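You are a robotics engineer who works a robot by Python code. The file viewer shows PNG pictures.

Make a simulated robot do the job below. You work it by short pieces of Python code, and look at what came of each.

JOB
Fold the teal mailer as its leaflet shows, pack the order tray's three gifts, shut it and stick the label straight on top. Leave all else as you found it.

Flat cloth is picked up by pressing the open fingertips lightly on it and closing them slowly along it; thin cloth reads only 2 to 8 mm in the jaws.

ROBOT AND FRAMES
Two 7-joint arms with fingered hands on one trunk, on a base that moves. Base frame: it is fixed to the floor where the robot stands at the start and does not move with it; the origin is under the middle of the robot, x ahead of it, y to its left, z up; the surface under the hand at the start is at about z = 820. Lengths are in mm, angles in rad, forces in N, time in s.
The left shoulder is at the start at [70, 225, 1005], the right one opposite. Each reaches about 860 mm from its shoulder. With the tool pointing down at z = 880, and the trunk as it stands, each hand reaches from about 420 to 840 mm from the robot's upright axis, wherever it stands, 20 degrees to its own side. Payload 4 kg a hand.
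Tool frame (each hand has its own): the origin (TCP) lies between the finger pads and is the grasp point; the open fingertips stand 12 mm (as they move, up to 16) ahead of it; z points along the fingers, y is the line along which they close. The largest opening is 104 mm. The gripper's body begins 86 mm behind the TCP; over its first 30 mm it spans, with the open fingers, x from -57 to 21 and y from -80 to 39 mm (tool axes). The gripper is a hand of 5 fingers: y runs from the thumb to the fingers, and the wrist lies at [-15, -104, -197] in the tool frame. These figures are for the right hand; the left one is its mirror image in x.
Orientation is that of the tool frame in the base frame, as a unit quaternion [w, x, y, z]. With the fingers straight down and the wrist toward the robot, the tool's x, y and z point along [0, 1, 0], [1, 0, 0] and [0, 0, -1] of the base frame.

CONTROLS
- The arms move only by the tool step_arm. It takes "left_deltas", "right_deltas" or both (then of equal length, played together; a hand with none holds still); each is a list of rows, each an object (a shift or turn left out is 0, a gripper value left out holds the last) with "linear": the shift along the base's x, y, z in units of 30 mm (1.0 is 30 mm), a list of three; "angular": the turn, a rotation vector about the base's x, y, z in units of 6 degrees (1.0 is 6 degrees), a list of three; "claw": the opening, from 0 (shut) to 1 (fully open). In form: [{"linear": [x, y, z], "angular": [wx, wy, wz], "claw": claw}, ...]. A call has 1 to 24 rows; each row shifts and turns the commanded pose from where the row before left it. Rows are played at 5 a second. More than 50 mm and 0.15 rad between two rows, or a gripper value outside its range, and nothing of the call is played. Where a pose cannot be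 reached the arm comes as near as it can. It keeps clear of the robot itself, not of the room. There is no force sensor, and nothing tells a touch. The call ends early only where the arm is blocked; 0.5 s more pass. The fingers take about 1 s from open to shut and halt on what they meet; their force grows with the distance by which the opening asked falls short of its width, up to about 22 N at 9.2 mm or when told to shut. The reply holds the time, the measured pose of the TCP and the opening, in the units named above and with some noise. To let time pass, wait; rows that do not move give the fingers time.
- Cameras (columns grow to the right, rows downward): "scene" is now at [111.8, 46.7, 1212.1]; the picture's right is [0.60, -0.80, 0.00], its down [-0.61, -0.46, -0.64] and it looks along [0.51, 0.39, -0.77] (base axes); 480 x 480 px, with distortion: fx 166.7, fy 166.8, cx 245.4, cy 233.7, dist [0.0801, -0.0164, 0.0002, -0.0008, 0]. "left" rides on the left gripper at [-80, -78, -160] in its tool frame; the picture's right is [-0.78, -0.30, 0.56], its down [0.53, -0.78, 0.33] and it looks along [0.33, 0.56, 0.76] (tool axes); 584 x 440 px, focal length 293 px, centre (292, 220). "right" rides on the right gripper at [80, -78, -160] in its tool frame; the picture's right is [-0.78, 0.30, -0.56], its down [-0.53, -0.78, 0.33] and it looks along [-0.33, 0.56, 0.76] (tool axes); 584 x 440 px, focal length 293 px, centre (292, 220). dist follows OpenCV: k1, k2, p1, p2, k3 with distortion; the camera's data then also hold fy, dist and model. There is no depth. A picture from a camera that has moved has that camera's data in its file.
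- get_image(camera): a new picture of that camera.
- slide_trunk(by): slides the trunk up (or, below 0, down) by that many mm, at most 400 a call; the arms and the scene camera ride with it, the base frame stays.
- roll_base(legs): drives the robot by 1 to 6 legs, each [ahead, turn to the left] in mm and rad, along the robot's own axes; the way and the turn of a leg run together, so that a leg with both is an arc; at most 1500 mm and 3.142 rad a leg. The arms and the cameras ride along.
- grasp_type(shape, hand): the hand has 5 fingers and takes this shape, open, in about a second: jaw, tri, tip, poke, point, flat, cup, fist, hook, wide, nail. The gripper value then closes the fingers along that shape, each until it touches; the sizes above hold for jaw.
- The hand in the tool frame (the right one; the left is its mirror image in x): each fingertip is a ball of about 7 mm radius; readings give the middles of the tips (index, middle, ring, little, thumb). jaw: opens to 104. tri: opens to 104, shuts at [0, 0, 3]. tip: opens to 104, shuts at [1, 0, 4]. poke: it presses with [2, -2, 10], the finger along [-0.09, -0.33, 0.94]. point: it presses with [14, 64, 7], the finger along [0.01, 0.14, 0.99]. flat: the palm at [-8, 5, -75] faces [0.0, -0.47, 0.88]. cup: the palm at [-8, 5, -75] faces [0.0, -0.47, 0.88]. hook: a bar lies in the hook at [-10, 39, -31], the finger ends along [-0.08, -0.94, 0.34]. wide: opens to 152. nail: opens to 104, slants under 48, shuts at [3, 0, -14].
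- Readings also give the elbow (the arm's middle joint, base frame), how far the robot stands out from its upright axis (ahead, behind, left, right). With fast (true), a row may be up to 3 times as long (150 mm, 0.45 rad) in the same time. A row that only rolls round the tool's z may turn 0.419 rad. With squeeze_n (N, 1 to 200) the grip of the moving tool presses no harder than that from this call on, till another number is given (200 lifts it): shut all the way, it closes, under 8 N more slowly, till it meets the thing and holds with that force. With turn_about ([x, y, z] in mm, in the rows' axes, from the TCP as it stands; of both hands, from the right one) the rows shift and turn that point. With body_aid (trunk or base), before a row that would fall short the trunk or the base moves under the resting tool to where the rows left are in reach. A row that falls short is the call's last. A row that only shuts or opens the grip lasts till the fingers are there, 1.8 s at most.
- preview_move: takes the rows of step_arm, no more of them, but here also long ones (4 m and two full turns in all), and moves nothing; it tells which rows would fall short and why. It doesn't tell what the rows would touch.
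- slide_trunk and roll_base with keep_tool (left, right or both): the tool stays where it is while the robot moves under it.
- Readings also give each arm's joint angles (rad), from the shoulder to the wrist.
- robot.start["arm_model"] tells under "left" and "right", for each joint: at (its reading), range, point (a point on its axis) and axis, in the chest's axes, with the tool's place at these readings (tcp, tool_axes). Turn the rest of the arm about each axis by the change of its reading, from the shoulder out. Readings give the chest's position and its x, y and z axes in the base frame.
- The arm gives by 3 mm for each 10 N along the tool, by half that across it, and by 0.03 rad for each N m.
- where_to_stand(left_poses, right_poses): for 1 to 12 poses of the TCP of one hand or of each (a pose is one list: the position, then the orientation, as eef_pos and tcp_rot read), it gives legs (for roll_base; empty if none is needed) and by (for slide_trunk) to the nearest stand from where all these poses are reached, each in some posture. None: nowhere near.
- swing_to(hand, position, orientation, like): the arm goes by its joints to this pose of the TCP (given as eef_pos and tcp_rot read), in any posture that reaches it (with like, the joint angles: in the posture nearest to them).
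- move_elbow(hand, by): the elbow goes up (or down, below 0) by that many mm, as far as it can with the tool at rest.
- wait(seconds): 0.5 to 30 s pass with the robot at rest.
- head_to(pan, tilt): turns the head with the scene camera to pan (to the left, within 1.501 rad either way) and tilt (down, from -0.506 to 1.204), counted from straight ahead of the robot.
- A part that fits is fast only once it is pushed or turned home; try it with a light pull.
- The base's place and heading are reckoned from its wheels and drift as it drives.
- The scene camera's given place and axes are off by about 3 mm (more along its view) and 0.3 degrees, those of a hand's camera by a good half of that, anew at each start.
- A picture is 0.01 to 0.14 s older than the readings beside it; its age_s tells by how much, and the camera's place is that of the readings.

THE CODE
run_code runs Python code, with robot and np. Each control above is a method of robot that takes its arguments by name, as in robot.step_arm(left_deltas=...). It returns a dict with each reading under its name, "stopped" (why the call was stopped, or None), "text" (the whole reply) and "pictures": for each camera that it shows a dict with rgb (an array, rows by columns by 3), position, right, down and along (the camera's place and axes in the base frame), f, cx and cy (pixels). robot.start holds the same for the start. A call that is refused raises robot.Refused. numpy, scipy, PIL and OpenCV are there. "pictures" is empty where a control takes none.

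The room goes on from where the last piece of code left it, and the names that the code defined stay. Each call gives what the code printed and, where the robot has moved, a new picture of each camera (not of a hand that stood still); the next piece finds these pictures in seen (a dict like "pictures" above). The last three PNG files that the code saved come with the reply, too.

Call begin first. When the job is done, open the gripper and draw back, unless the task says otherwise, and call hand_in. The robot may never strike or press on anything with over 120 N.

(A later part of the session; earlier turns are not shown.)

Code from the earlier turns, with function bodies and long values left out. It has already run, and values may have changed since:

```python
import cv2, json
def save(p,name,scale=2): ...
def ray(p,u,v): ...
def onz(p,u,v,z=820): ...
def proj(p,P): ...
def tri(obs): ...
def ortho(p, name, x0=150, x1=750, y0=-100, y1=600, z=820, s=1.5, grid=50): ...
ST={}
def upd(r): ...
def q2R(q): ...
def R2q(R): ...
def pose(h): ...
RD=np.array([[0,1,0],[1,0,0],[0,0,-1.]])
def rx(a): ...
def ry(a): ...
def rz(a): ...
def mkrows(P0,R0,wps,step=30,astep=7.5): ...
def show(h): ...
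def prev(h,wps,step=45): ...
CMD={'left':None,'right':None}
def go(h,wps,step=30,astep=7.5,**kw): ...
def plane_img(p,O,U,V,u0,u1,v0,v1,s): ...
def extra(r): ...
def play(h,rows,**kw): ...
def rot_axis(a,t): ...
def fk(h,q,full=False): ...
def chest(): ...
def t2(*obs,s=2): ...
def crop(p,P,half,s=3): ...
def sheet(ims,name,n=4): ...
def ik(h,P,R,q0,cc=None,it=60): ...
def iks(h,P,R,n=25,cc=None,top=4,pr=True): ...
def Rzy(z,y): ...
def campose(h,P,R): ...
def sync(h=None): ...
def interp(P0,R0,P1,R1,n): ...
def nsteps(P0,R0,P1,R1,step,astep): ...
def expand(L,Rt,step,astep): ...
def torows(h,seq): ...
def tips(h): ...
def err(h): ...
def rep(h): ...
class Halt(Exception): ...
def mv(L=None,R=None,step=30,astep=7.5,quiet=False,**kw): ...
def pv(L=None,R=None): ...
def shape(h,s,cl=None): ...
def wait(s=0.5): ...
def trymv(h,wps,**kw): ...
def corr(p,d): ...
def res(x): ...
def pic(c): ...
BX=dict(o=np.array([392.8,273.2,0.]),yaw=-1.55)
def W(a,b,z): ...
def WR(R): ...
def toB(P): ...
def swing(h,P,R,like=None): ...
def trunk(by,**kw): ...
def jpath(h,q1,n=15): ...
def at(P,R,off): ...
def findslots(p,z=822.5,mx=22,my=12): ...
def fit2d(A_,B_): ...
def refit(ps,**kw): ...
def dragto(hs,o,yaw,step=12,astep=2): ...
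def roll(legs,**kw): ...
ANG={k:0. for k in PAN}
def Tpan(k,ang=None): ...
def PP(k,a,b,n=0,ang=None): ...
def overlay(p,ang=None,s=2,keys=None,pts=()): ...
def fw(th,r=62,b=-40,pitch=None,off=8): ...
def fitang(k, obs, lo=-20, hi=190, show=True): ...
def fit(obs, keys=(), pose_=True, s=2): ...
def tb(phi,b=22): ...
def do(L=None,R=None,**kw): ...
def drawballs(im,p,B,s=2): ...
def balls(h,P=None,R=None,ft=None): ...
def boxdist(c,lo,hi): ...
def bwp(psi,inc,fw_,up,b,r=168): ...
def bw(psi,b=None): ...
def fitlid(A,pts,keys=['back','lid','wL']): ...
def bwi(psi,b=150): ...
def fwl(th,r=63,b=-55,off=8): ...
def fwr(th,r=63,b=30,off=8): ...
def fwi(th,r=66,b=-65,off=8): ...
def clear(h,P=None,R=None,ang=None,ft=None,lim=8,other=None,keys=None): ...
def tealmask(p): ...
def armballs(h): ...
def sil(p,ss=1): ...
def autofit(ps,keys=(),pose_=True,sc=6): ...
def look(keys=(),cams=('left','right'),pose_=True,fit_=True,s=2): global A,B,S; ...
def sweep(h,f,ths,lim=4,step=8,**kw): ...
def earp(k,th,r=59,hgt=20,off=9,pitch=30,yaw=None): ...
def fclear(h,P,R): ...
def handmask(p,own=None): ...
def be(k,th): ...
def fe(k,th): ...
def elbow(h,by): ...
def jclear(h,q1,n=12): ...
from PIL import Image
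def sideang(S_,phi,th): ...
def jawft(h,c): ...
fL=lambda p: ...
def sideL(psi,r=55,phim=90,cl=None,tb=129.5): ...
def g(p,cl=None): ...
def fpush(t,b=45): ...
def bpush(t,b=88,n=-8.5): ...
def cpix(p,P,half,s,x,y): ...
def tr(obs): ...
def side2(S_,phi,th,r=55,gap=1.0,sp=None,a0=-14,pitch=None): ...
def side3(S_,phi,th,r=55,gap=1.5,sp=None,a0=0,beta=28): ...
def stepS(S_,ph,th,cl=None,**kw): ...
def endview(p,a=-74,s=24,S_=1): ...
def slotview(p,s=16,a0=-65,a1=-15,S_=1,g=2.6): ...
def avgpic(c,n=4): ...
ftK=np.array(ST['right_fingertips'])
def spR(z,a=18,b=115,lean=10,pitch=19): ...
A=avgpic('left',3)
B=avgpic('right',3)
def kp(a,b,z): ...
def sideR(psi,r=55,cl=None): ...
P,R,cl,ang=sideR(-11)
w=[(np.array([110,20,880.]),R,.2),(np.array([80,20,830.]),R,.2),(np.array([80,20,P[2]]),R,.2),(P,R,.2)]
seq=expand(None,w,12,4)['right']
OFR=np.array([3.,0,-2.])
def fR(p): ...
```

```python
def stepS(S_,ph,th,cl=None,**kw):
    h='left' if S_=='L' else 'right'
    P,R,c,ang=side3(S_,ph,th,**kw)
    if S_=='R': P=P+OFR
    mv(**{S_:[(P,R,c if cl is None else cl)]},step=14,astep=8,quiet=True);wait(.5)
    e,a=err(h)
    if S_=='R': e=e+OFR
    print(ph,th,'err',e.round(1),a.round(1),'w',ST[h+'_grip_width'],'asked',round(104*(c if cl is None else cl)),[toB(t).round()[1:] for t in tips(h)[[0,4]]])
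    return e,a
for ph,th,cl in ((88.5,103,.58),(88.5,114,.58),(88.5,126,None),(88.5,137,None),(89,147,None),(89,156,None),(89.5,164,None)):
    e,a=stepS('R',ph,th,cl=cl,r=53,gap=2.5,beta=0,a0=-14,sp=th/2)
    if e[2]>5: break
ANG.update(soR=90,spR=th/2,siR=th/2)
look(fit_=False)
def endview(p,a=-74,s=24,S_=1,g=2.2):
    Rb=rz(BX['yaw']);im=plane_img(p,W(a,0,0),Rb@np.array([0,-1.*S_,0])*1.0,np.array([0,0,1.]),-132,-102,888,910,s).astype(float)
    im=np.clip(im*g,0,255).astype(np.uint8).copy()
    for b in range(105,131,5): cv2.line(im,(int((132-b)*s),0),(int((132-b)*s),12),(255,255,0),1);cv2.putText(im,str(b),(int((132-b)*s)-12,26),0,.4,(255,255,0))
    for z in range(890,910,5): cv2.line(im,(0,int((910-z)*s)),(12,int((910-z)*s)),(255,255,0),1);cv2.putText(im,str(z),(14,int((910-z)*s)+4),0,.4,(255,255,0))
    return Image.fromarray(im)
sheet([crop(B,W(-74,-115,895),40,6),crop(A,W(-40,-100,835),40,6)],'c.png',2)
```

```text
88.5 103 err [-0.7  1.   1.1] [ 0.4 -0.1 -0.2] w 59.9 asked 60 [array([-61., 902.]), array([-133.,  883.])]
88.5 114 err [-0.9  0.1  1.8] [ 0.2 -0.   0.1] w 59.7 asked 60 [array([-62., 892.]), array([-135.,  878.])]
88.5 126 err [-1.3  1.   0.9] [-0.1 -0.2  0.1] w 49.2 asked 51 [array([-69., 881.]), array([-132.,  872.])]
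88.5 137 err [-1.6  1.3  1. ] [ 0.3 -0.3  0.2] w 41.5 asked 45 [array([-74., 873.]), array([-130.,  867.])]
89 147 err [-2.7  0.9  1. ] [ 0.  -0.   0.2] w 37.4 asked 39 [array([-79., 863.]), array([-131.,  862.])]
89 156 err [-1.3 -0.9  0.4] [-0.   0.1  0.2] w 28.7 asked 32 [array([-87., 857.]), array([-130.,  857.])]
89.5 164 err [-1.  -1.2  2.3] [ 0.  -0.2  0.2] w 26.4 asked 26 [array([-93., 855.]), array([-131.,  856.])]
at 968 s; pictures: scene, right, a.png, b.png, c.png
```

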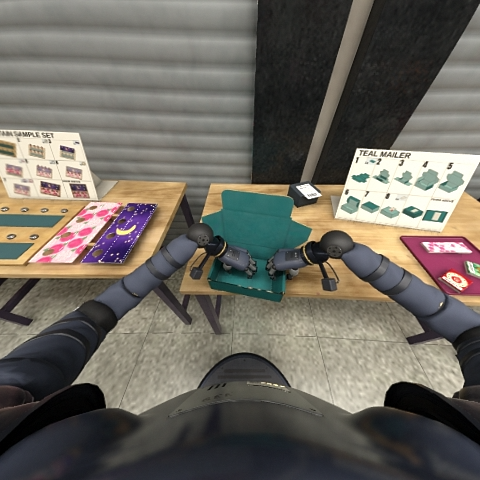

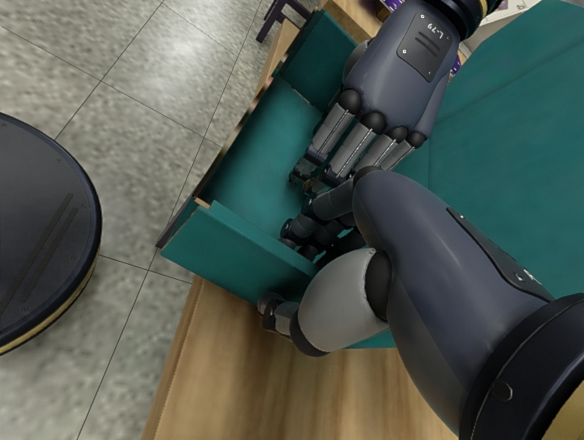

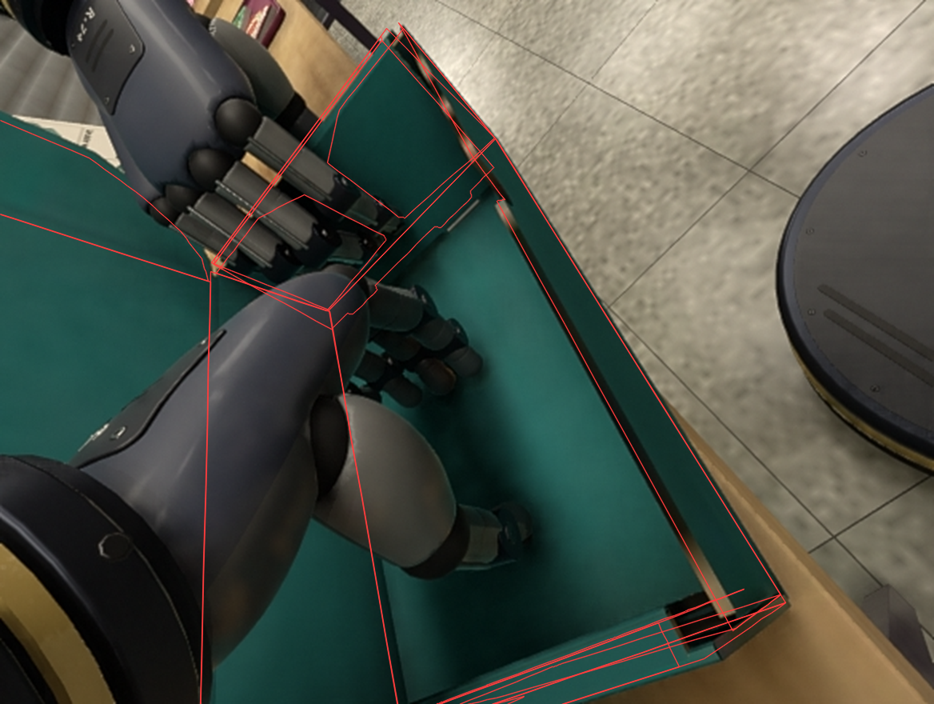

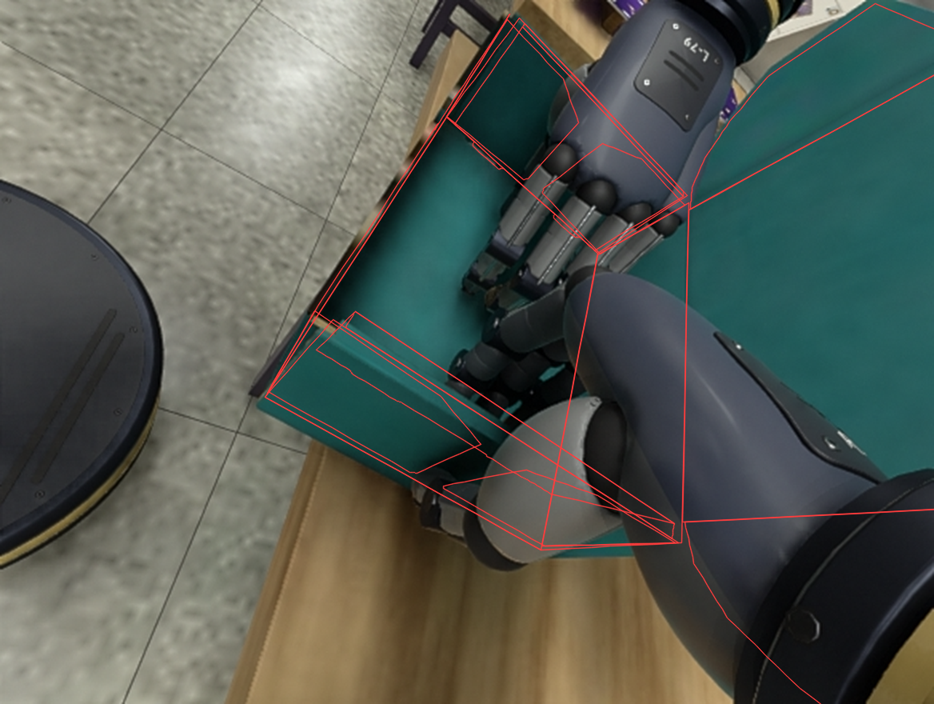

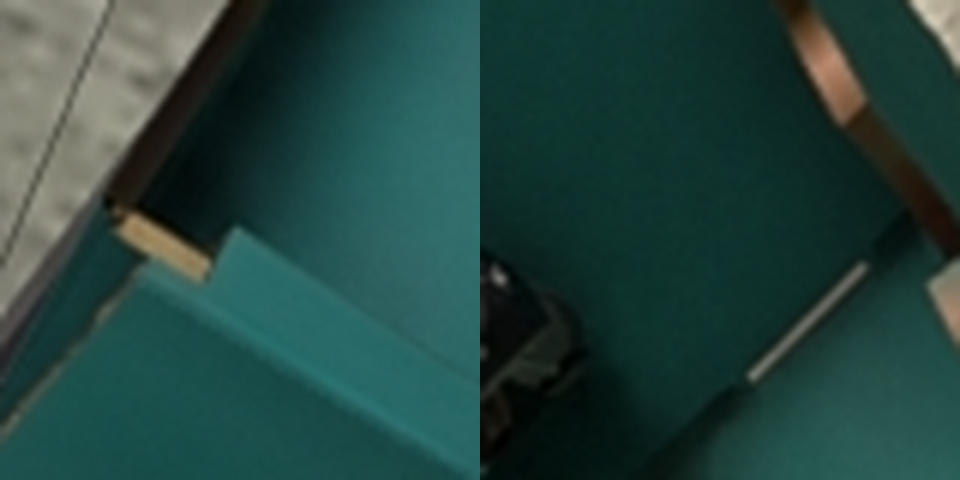

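```python
for ph,th in ((89.5,171),(89.5,178)):
    e,a=stepS('R',ph,th,r=53,gap=2.5,beta=0,a0=-14,sp=th/2)
    if e[2]>5: break
P,R=CMD['right']
mv(R=[(P,R,0.0)]);wait(1);print(ST['right_fingertips'],[toB(t).round(1) for t in tips('right')])
ANG.update(soR=90,spR=88,siR=92)
A=avgpic('left',3);B=avgpic('right',3)
sheet([crop(B,W(-74,-115,895),40,6),crop(A,W(-40,-110,830),40,6)],'c.png',2);slotview(A,S_=-1).save('d.png');endview(B,S_=-1,g=1.5).save('e.png')
```

```text
89.5 171 err [-1.6  0.1  3.7] [ 0.3 -0.2  0.2] w 22.3 asked 20 [array([-97., 853.]), array([-130.,  855.])]
89.5 178 err [-0.6  1.7  4.8] [ 0.6 -0.4  0.2] w 21.3 asked 13 [array([-98., 852.]), array([-131.,  854.])]
R [219.5 185.5 856.4] err [-3.7  1.7  6.8] [ 0.6 -0.4  0.2] w 21.3 t 971.0
[[5.3, 16.6, 4.0], [-11.2, 18.4, 3.0], [-27.9, 16.9, -1.0], [-43.3, 14.6, -12.7], [-0.6, -14.4, 2.3]] [array([-14.8, -98.3, 852.6]), array([  1.7, -96.5, 853.8]), array([ 18.4, -98. , 857.9]), array([  33.7, -100.5,  869.6]), array([  -8.8, -129.3,  853.9])]
at 972 s; pictures: scene, right, c.png, d.png, e.png
```

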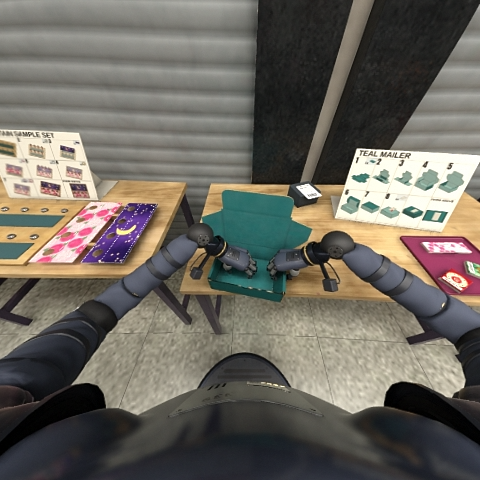

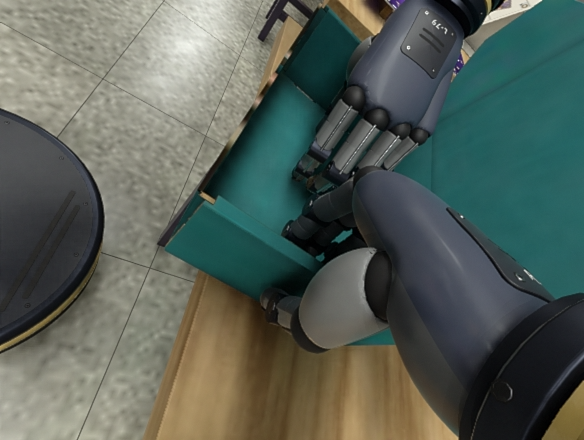

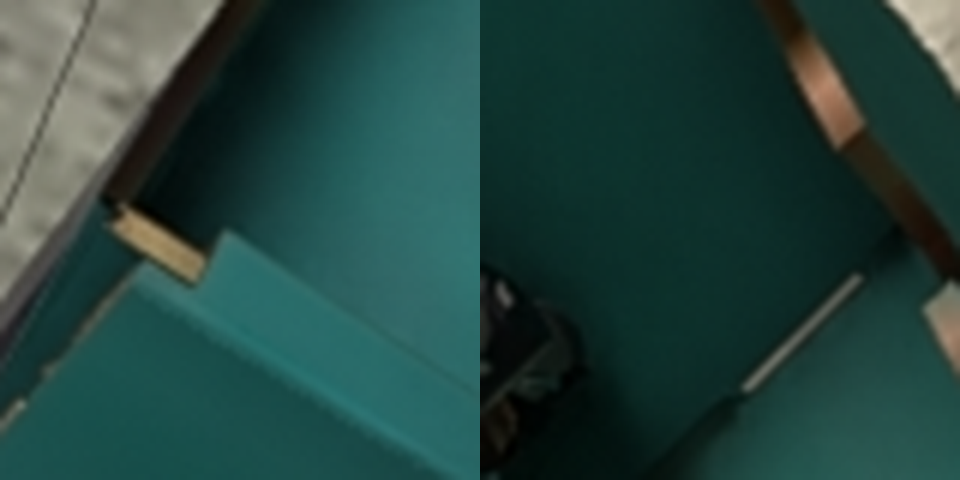

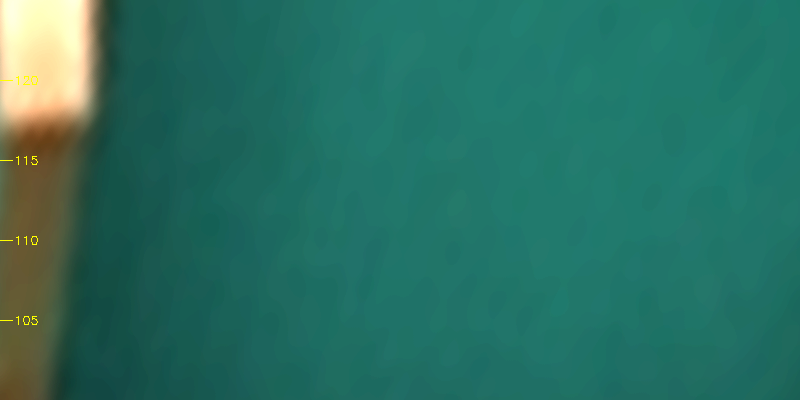

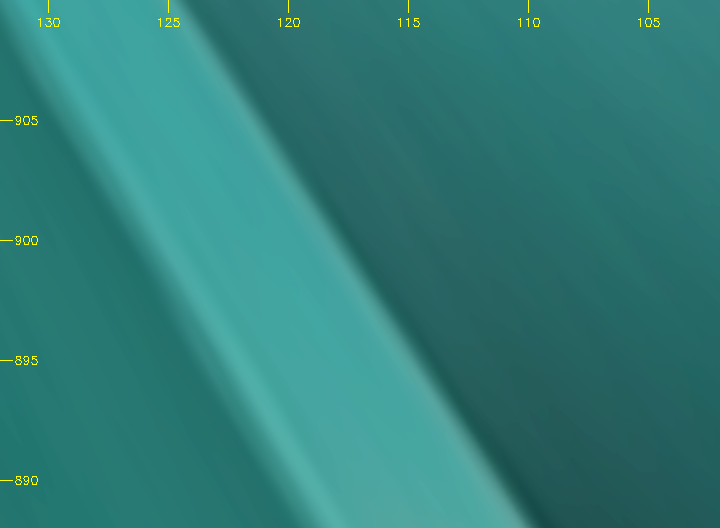

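```python
P,R=CMD['right'];P0r=P.copy()
for dz in (5,8,11,14):
    mv(R=[(P0r+[0,0,dz],R,0.0)],quiet=True);wait(.7);e,a=err('right');print(dz,(e+OFR).round(1),a.round(1),ST['right_grip_width'],[toB(t).round()[1:] for t in tips('right')[[0,4]]],'L',err('left')[0].round(1))
    if ST['right_grip_width']<11.5: break
A=avgpic('left',3);B=avgpic('right',3)
sheet([crop(B,W(-74,-115,895),40,6),crop(A,W(-40,-110,830),40,6)],'c.png',2);slotview(A,S_=-1).save('d.png')
```

```text
5 [-0.6  2.2  0.8] [ 0.5 -0.2  0.2] 19.5 [array([-97., 853.]), array([-129.,  855.])] L [ 0.8 -2.9  8.8]
8 [ 0.1  0.5 -2.8] [ 0.2 -0.1  0.2] 17.9 [array([-102.,  854.]), array([-129.,  854.])] L [ 1.  -3.   8.8]
11 [ 0.5 -0.4 -4. ] [ 0.2 -0.2  0.2] 10.6 [array([-104.,  855.]), array([-130.,  855.])] L [ 0.4 -3.4  9.4]
at 978 s; pictures: scene, right, c.png, d.png
```

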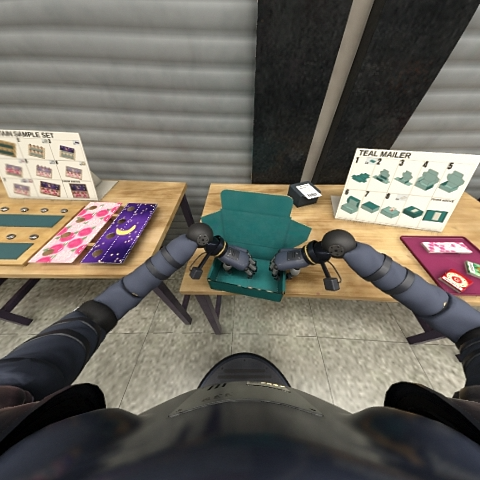

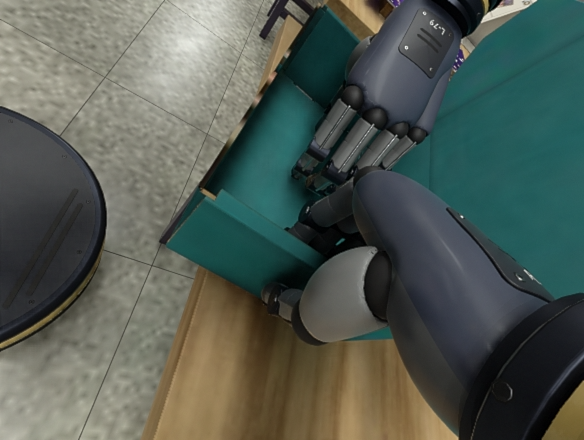

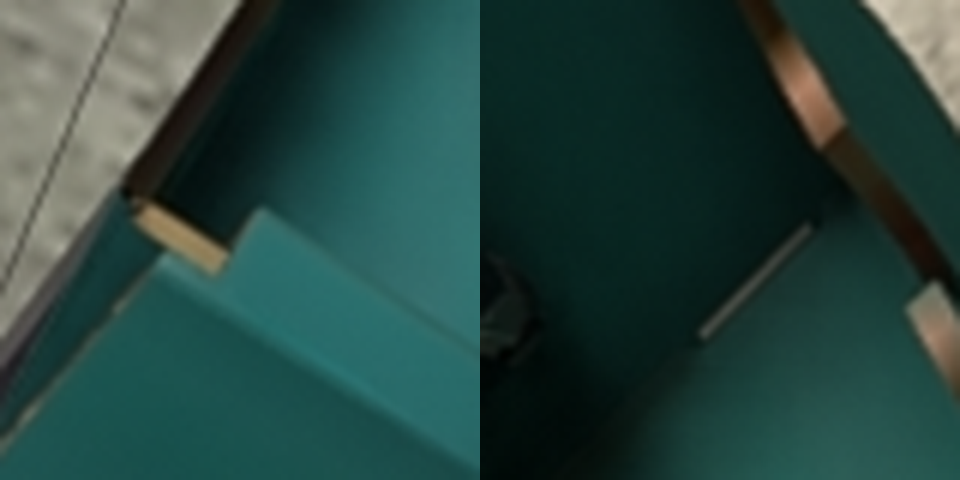

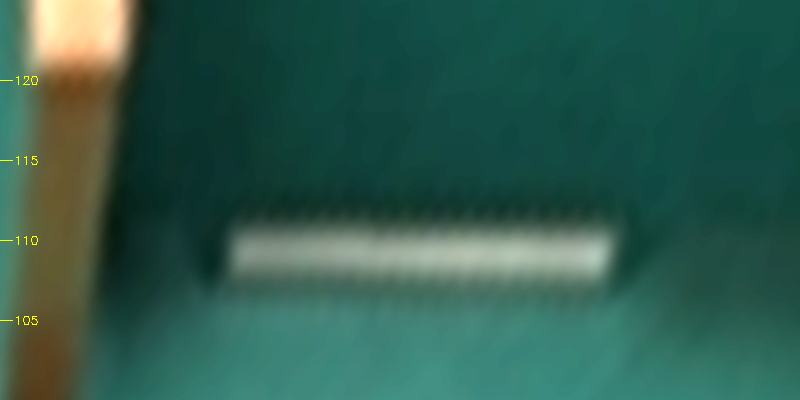

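```python
for dz in (11,14,16):
    mv(R=[(P0r+[0,0,dz],R,0.0)],quiet=True);wait(1);e,a=err('right');f=np.array(ST['right_fingertips']);print(dz,(e+OFR).round(1),a.round(1),ST['right_grip_width'],f[:,1],'L',err('left')[0].round(1))
    if f[:2,1].mean()-f[4,1]<20.5: break
A=avgpic('left',3);B=avgpic('right',3)
sheet([crop(B,W(-74,-115,895),40,6),crop(A,W(-40,-110,830),40,6)],'c.png',2);slotview(A,S_=-1).save('d.png')
```

```text
11 [-0.2 -0.4 -3. ] [ 0.2 -0.1  0.1] 6.7 [  8.8   9.2  14.7  10.5 -10.1] L [ 0.6 -3.4  9.3]
at 979 s; pictures: scene, c.png, d.png
```

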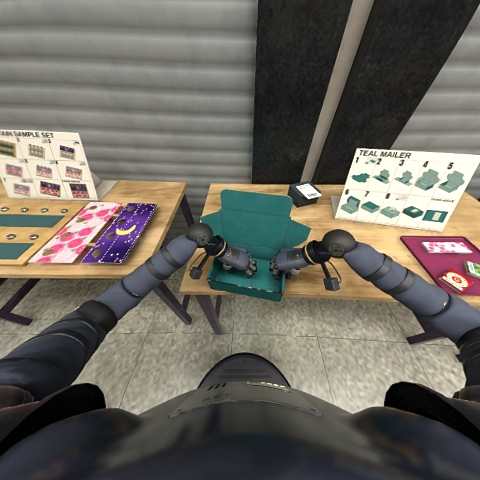

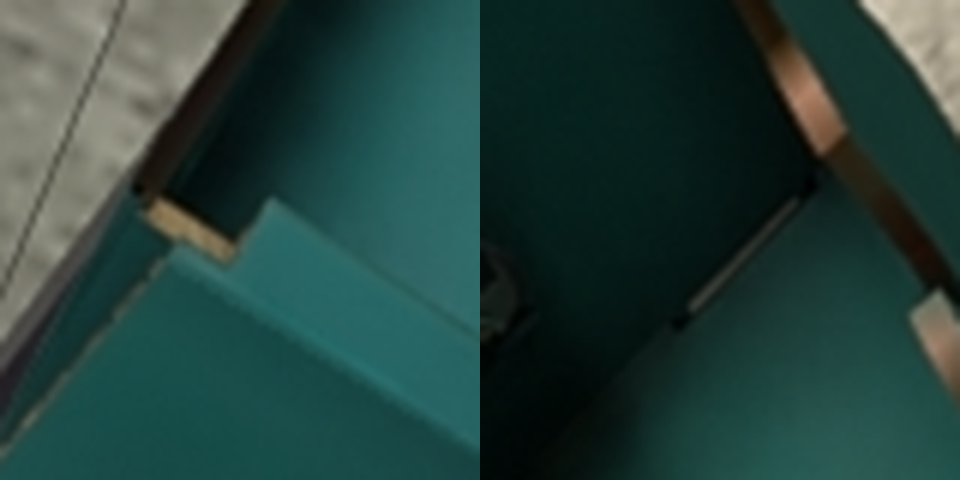

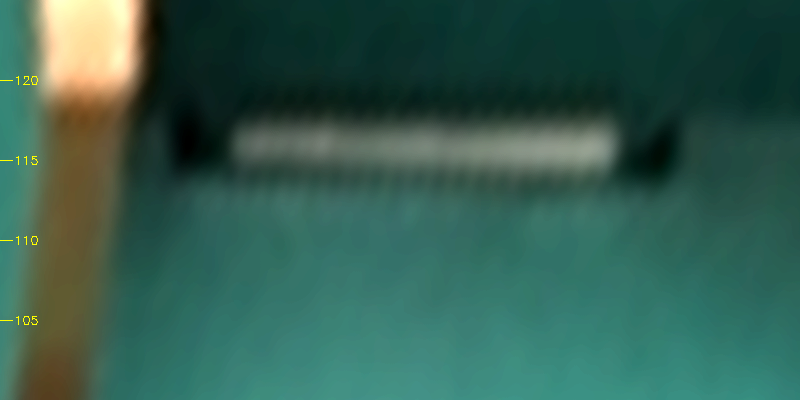

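```python
ims=[]
for dz in (5,0,-5,-9):
    mv(R=[(P0r+[0,0,dz],R,0.0)],quiet=True);wait(1);e,a=err('right');f=np.array(ST['right_fingertips']);print(dz,(e+OFR).round(1),a.round(1),ST['right_grip_width'],f[:,1],toB(tips('right')[0]).round(1),'L',err('left')[0].round(1))
    ims.append(slotview(avgpic('left',3),S_=-1,s=14,g=3.5))
sheet(ims,'c.png',2)
```

```text
5 [ 0.3 -0.2  1.3] [ 0.1 -0.3  0.2] 6.4 [  8.3   9.2  14.7   9.  -10.1] [ -14.9 -108.3  854.4] L [ 0.8 -4.2  8.7]
0 [ 1.2 -0.8  6.1] [ 0.1 -0.6  0.3] 6.5 [  8.3   8.1  14.7   9.6 -11.7] [ -13.9 -108.7  854.2] L [ 0.6 -4.3  8.7]
-5 [ 1.  -1.2  8.6] [ 0.3 -0.6  0.3] 6.3 [ 8.5  8.1 14.7  9.  -9.6] [ -13.  -108.9  852.1] L [ 0.3 -4.2  8.7]
-9 [-0.2  0.2 12.1] [ 0.5 -1.1  0.2] 6.4 [  6.9   8.4  14.7   9.  -10.6] [ -14.6 -109.3  851.3] L [ 0.8 -3.8  8. ]
at 985 s; pictures: scene, right, c.png
```

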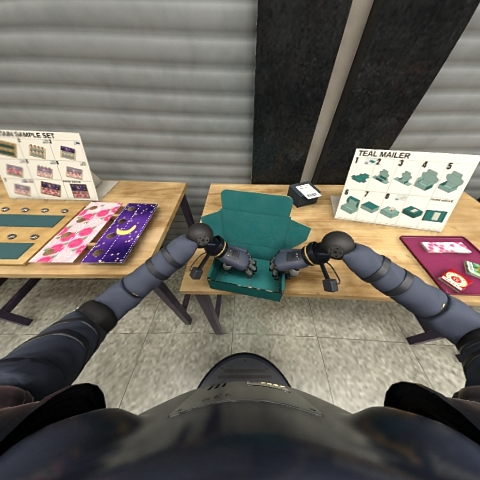

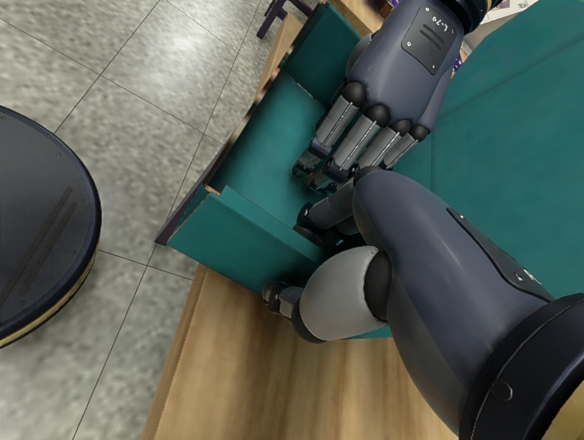

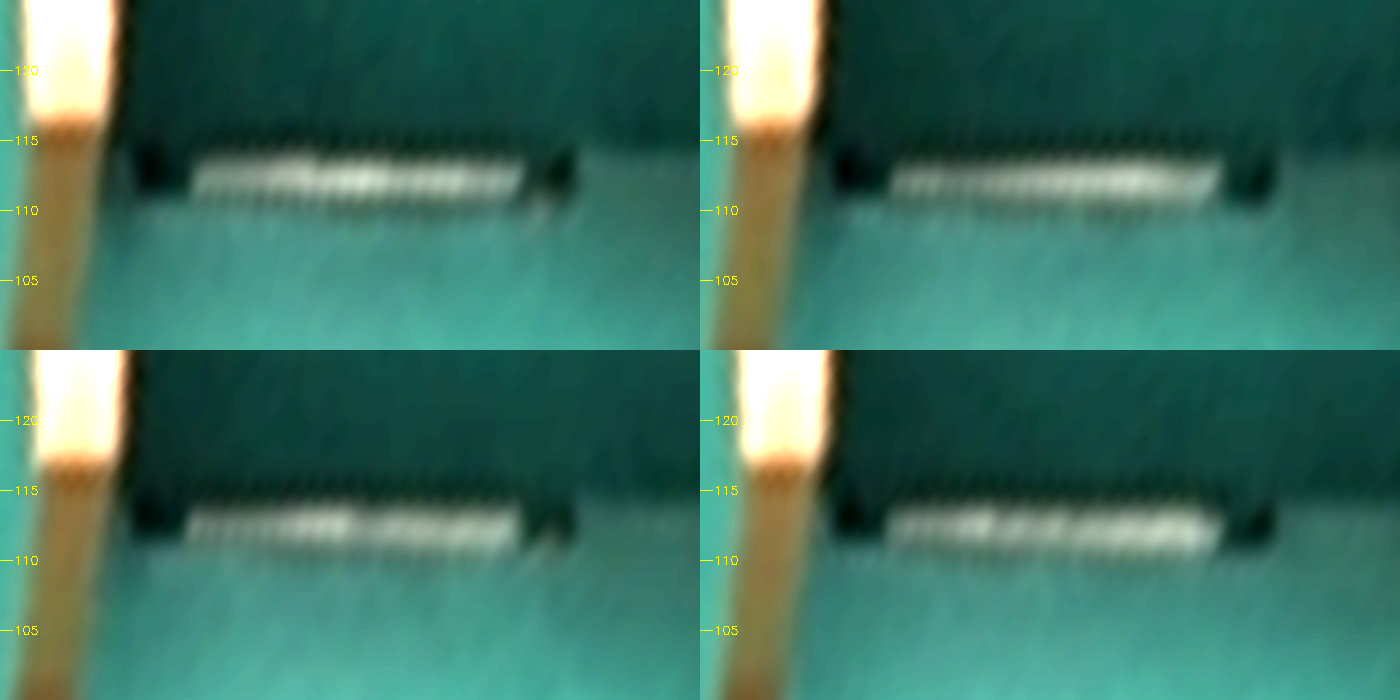

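```python
mv(R=[(P0r+[0,0,1],R,0.0)],quiet=True)
mv(R=[(P0r+[0,0,1],R,0.25)]);wait(1.5)
print([toB(t).round(1) for t in tips('right')])
A=avgpic('left',3);B=avgpic('right',3)
sheet([crop(B,W(-74,-115,895),40,6),crop(A,W(-40,-110,830),40,6)],'c.png',2);slotview(A,S_=-1,g=3.5).save('d.png')
```

```text
R [219.5 185.  853. ] err [-3.7  1.2  2.4] [ 0.3 -0.2  0.1] w 26.1 t 987.5
[array([-15.6, -96. , 848.6]), array([  2.7, -95.9, 849.9]), array([ 19.4, -94.4, 852.2]), array([ 34. , -92.8, 864.7]), array([  -8.8, -136.5,  850.5])]
at 989 s; pictures: scene, right, c.png, d.png
```

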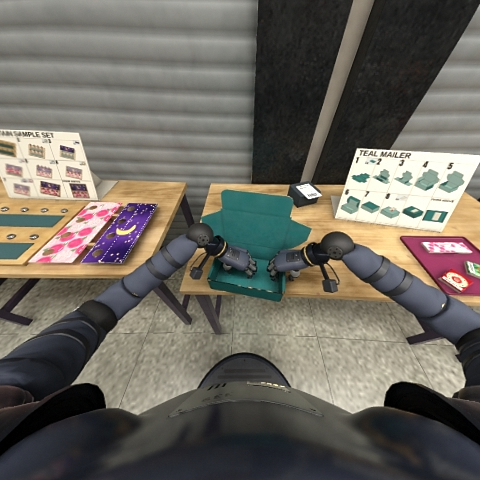

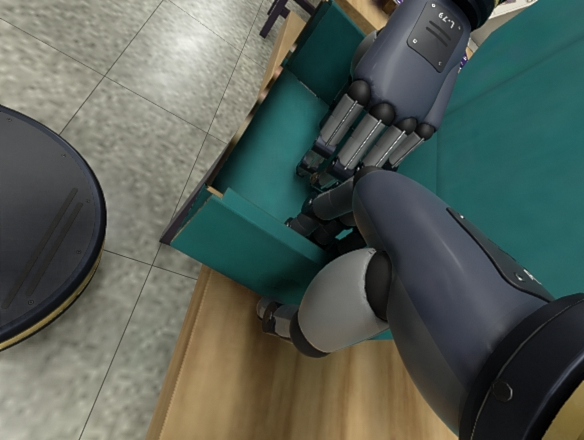

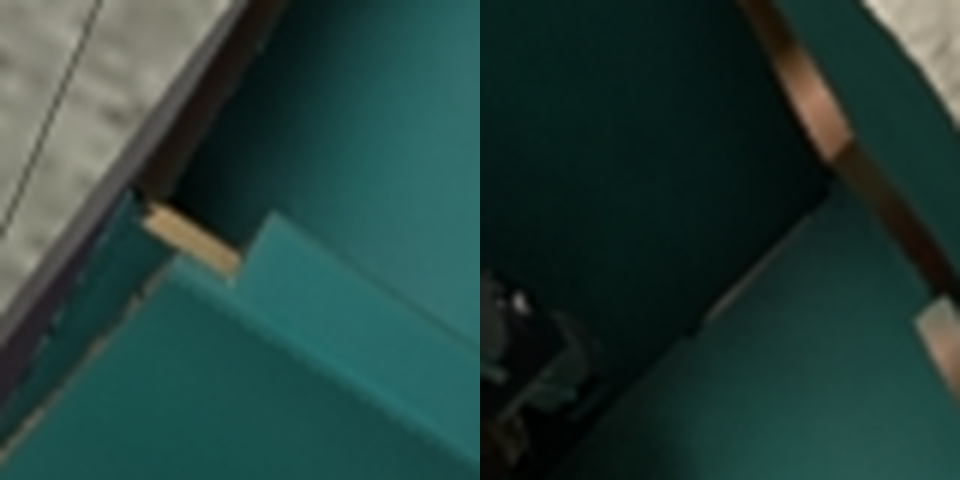

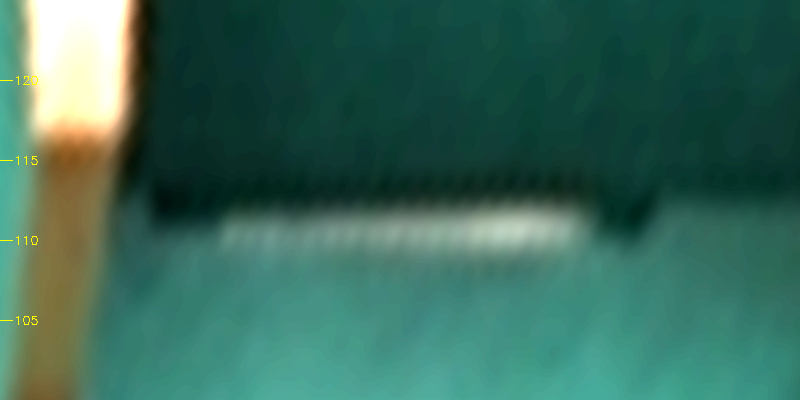

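```python
ANG.update(soR=90,spR=88,siR=92)
mv(R=[(P0r+[0,0,90],R,0.3)],step=15)
shape('right','poke',1)
def spR2(z,a=-5,b=-115.5,lean=8,pitch=19):
    R=WR(ry(-lean)@rz(90)@ry(-pitch)@RD)
    return at(W(a,b,z),R,ftK[0])+OFR,R,1
print(clear('right',*spR2(908)[:2],lim=8,other=balls('left')))
do(R=[spR2(935),spR2(916)],step=12);wait(.5);print(toB(tips('right')[0]).round(1))
ims=[slotview(avgpic('left',3),S_=-1,s=14,g=3.5)]
for z in (906,900,896):
    mv(R=[spR2(z)],quiet=True);wait(1);e,a=err('right');print(z,toB(tips('right')[0]).round(1),(e+OFR).round(1),a.round(1))
    ims.append(slotview(avgpic('left',3),S_=-1,s=14,g=3.5))
mv(R=[spR2(905),spR2(930)],step=10);wait(1)
ims.append(slotview(avgpic('left',3),S_=-1,s=14,g=3.5))
sheet(ims,'c.png',2)
```

```text
R [218.3 184.1 940.7] err [-4.9  0.3  1.1] [ 0.1 -0.3  0.1] w 30.4 t 990.6
[(-3, 'tip0', 'siR'), (-3, 'tip0', 'spR'), (-2, 'tip0', 'soR')]
PV ['every row is in reach']
R [223.1 180.8 919.1] err [-4.5 -0.7  2.8] [ 0.3  0.  -0.1] w 0.2 t 994.2
[  -6.6 -117.2  916.1]
906 [  -7.6 -117.6  905.4] [-2.6 -1.   0.8] [ 0.3  0.  -0.1]
900 [  -6.1 -117.3  905.1] [-2.3 -0.4  5.5] [ 0.4 -0.3 -0.1]
896 [  -6.6 -115.7  904.5] [-1.9 -0.4  8.5] [ 0.6 -0.5 -0.1]
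R [222.5 181.7 933.6] err [-5.1  0.2  3.3] [ 0.1 -0.1 -0.1] w 0.2 t 1000.6
at 1002 s; pictures: scene, right, c.png
```

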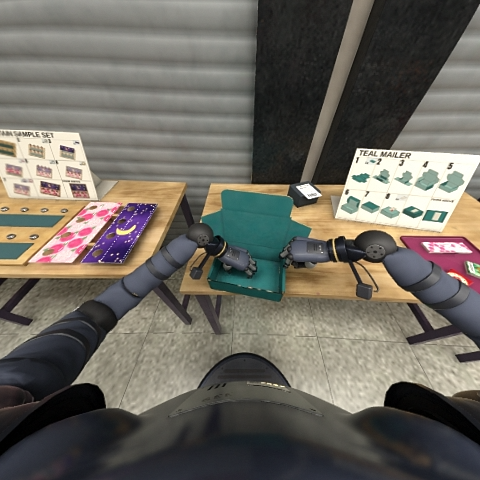

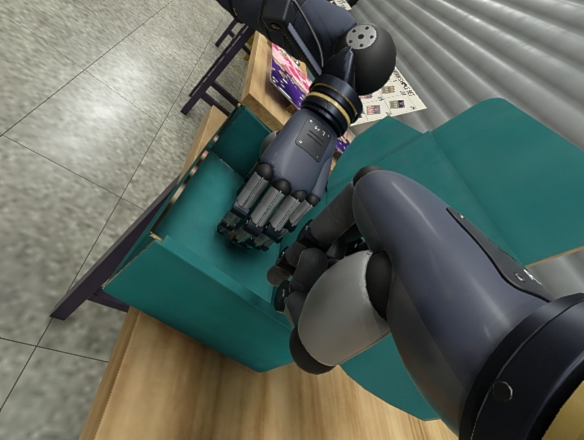

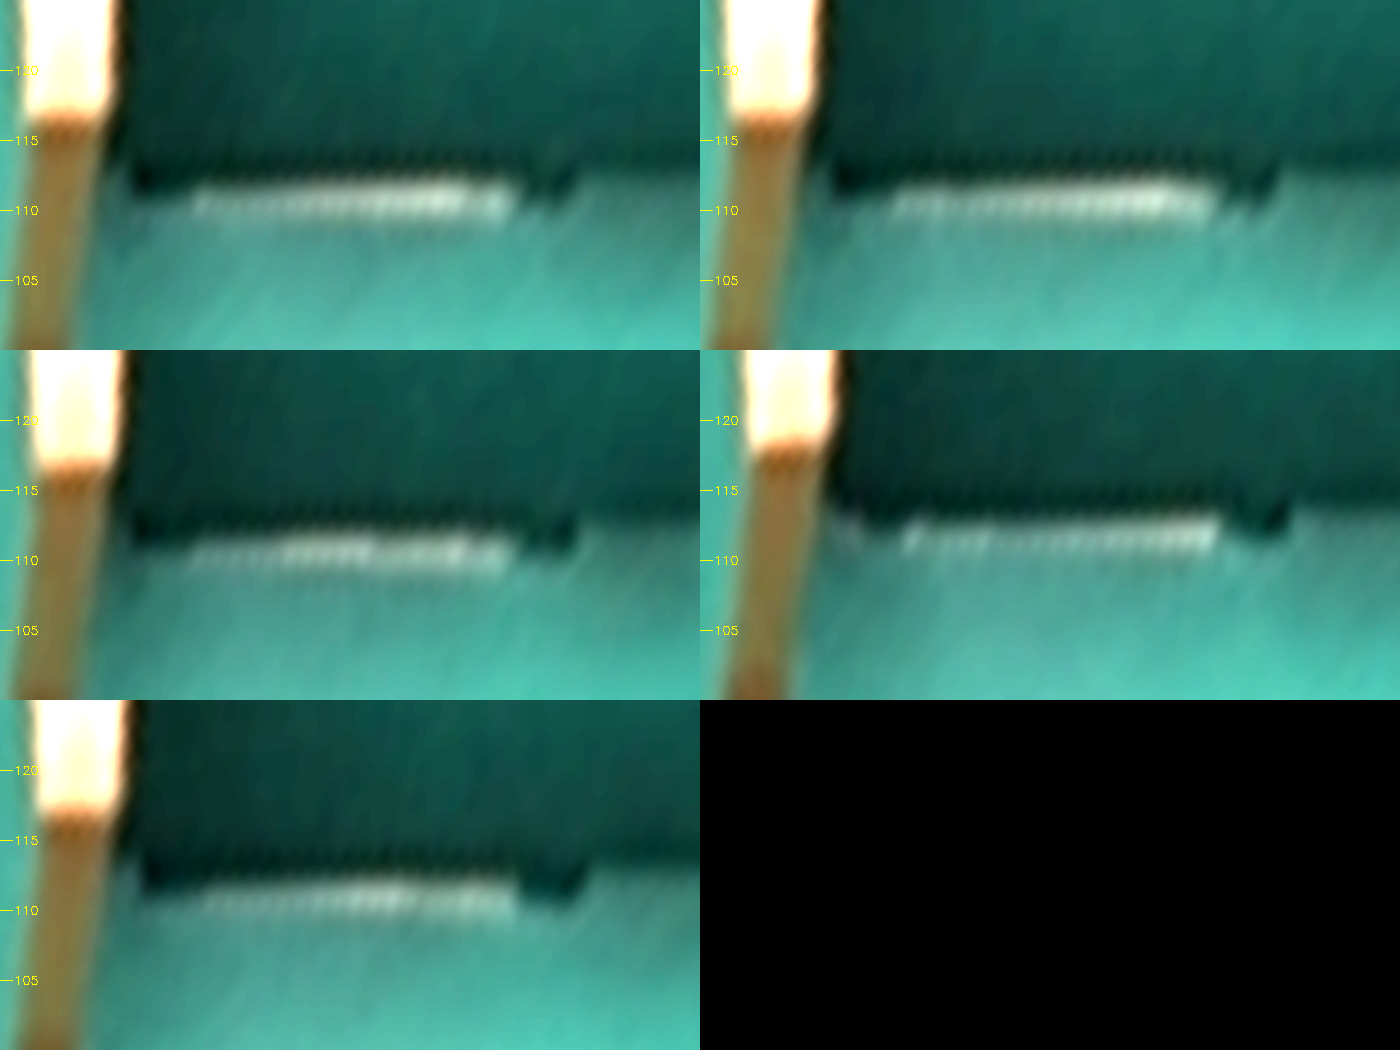

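```python
shape('right','jaw',.35)
def wallp(S_,z,a=-14,cl=.35,lean=10):
    s=1 if S_=='L' else -1
    return W(a,116*s,z)+(OFR if s<0 else np.array([-1,2,0.])),WR(ry(-lean)@rz(-90*s)@RD),cl
P,R=CMD['left']
do(L=[(P+[0,0,30],R,.6),(W(-14,45,930),R,.35),wallp('L',930)],R=[wallp('R',935),wallp('R',932),wallp('R',930)],step=15)
look(keys=('back',),cams=('left','right','scene'))
print(clear('left',*wallp('L',868)[:2],lim=8),clear('right',*wallp('R',868)[:2],lim=8))
```

```text
PV ['every row is in reach']
L [259.5 412.3 928.5] err [-0.4 -2.4 -1.5] [0.3 0.2 0.3] w 36.9 t 1008.1
R [214.1 184.9 930.2] err [-3.3 -0.5  2.2] [ 0.1 -0.  -0.1] w 36.0 t 1008.1
fit o [253.7 296.7] yaw -10.6 {'back': 87.6}
[] []
at 1008 s; pictures: scene, right, left, a.png, b.png
```

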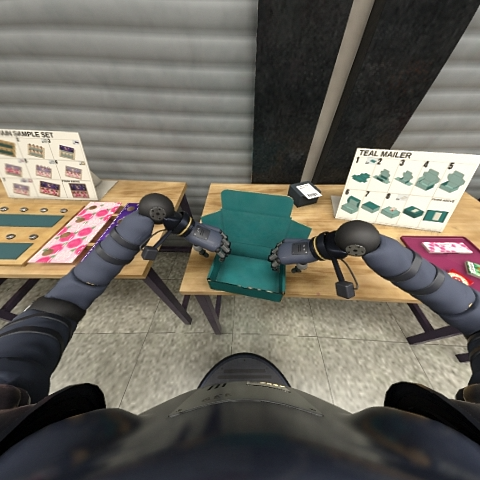

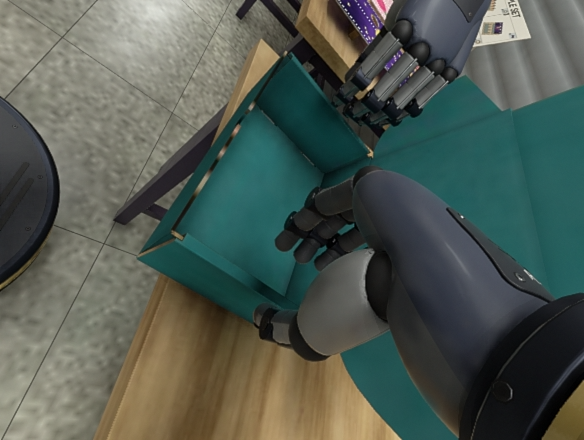

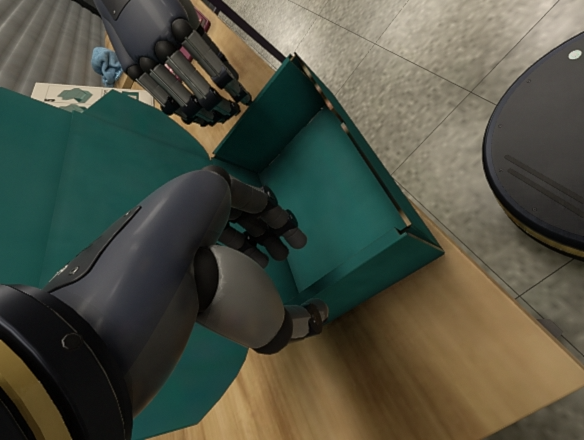

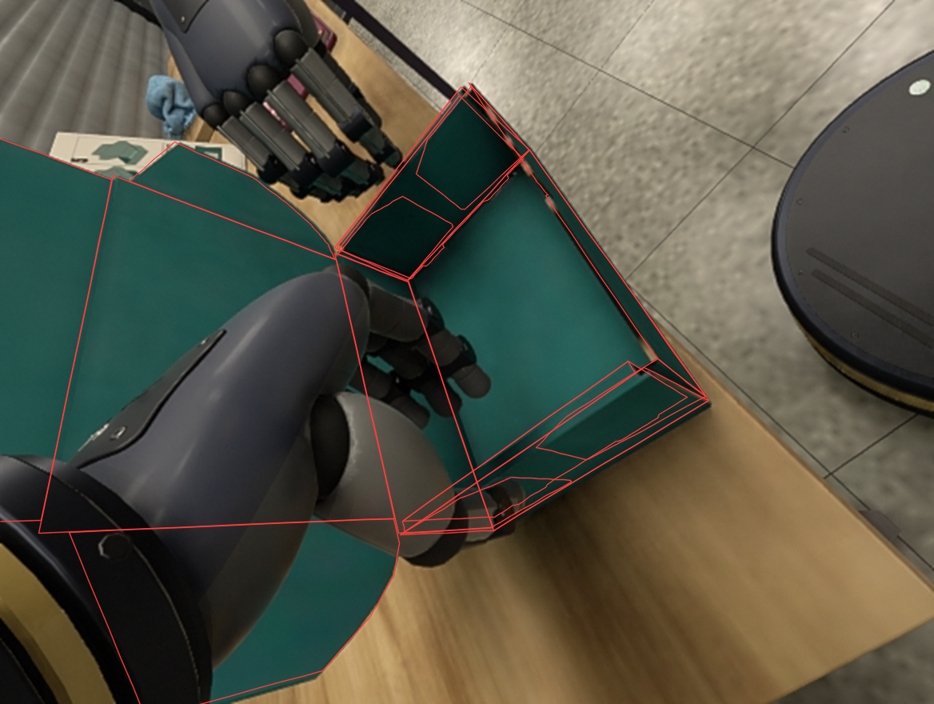

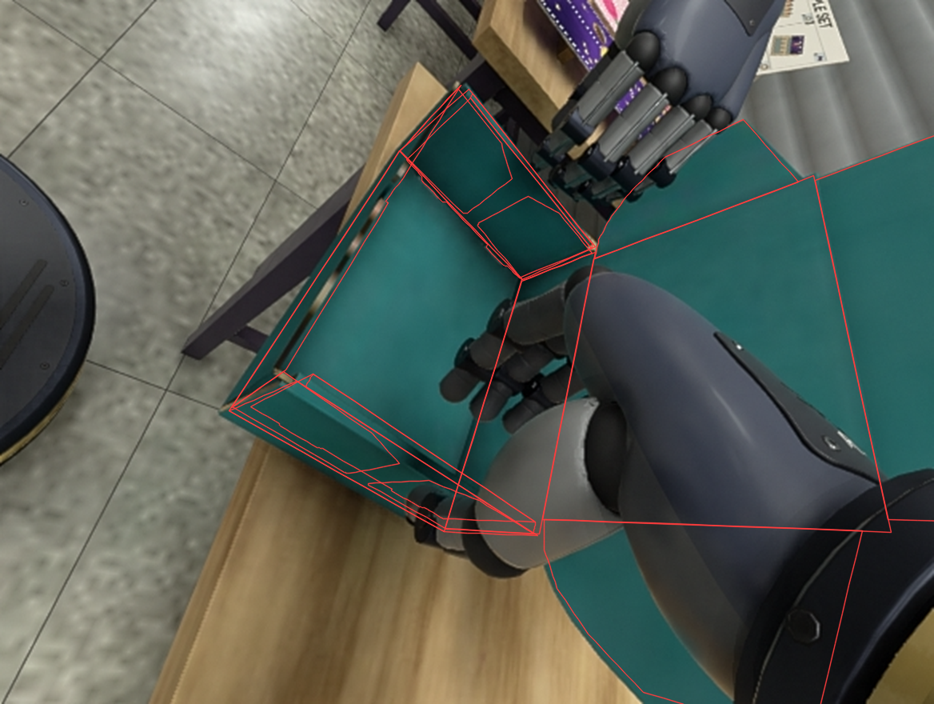

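```python
BX['o']=np.array([252.7,296.,0]);BX['yaw']=-11.
do(L=[wallp('L',872)],R=[wallp('R',872)],step=15)
mv(L=[wallp('L',872,cl=0)],R=[wallp('R',872,cl=0)],squeeze_n=7);wait(1)
print(ST['left_grip_width'],ST['right_grip_width'])
dragto(['left','right'],(292,250),0,step=10,astep=2.5)
dragto(['left','right'],(292,175),0,step=12,astep=2.5)
look(keys=('back',),cams=('left','right','scene'))
```

```text
PV ['every row is in reach']
L [260.4 412.1 870.8] err [ 0.3 -2.4 -1.2] [ 0.2 -0.4  0.2] w 36.9 t 1009.4
R [215.  183.9 872.5] err [-4.8 -0.9  2.5] [ 0.  -0.2 -0.1] w 36.0 t 1009.4
L [261.2 412.6 872.6] err [ 1.1 -1.9  0.6] [ 0.2 -0.3  0.2] w 5.5 t 1011.1
R [214.8 184.4 871.5] err [-5.  -0.4  1.5] [-0.1 -0.1  0.1] w 5.3 t 1011.1
5.5 6.2
PV ['every row is in reach']
L [277.8 364.6 871.4] err [ 1.2 -3.2 -0.6] [0.1 0.  0. ] w 4.2 t 1014.1
R [276.9 133.1 872.9] err [-4.  -1.5  2.9] [0.1 0.  0. ] w 6.4 t 1014.1
PV ['every row is in reach']
L [276.3 291.6 871.1] err [-0.3 -1.2 -0.9] [0.1 0.  0. ] w 4.6 t 1015.9
R [275.7  60.4 871.7] err [-5.2  0.8  1.7] [ 0.1 -0.1  0.1] w 6.2 t 1015.9
fit o [291.4 175.7] yaw 0.0 {'back': 87.6}
at 1016 s; pictures: scene, right, left, a.png, b.png
```

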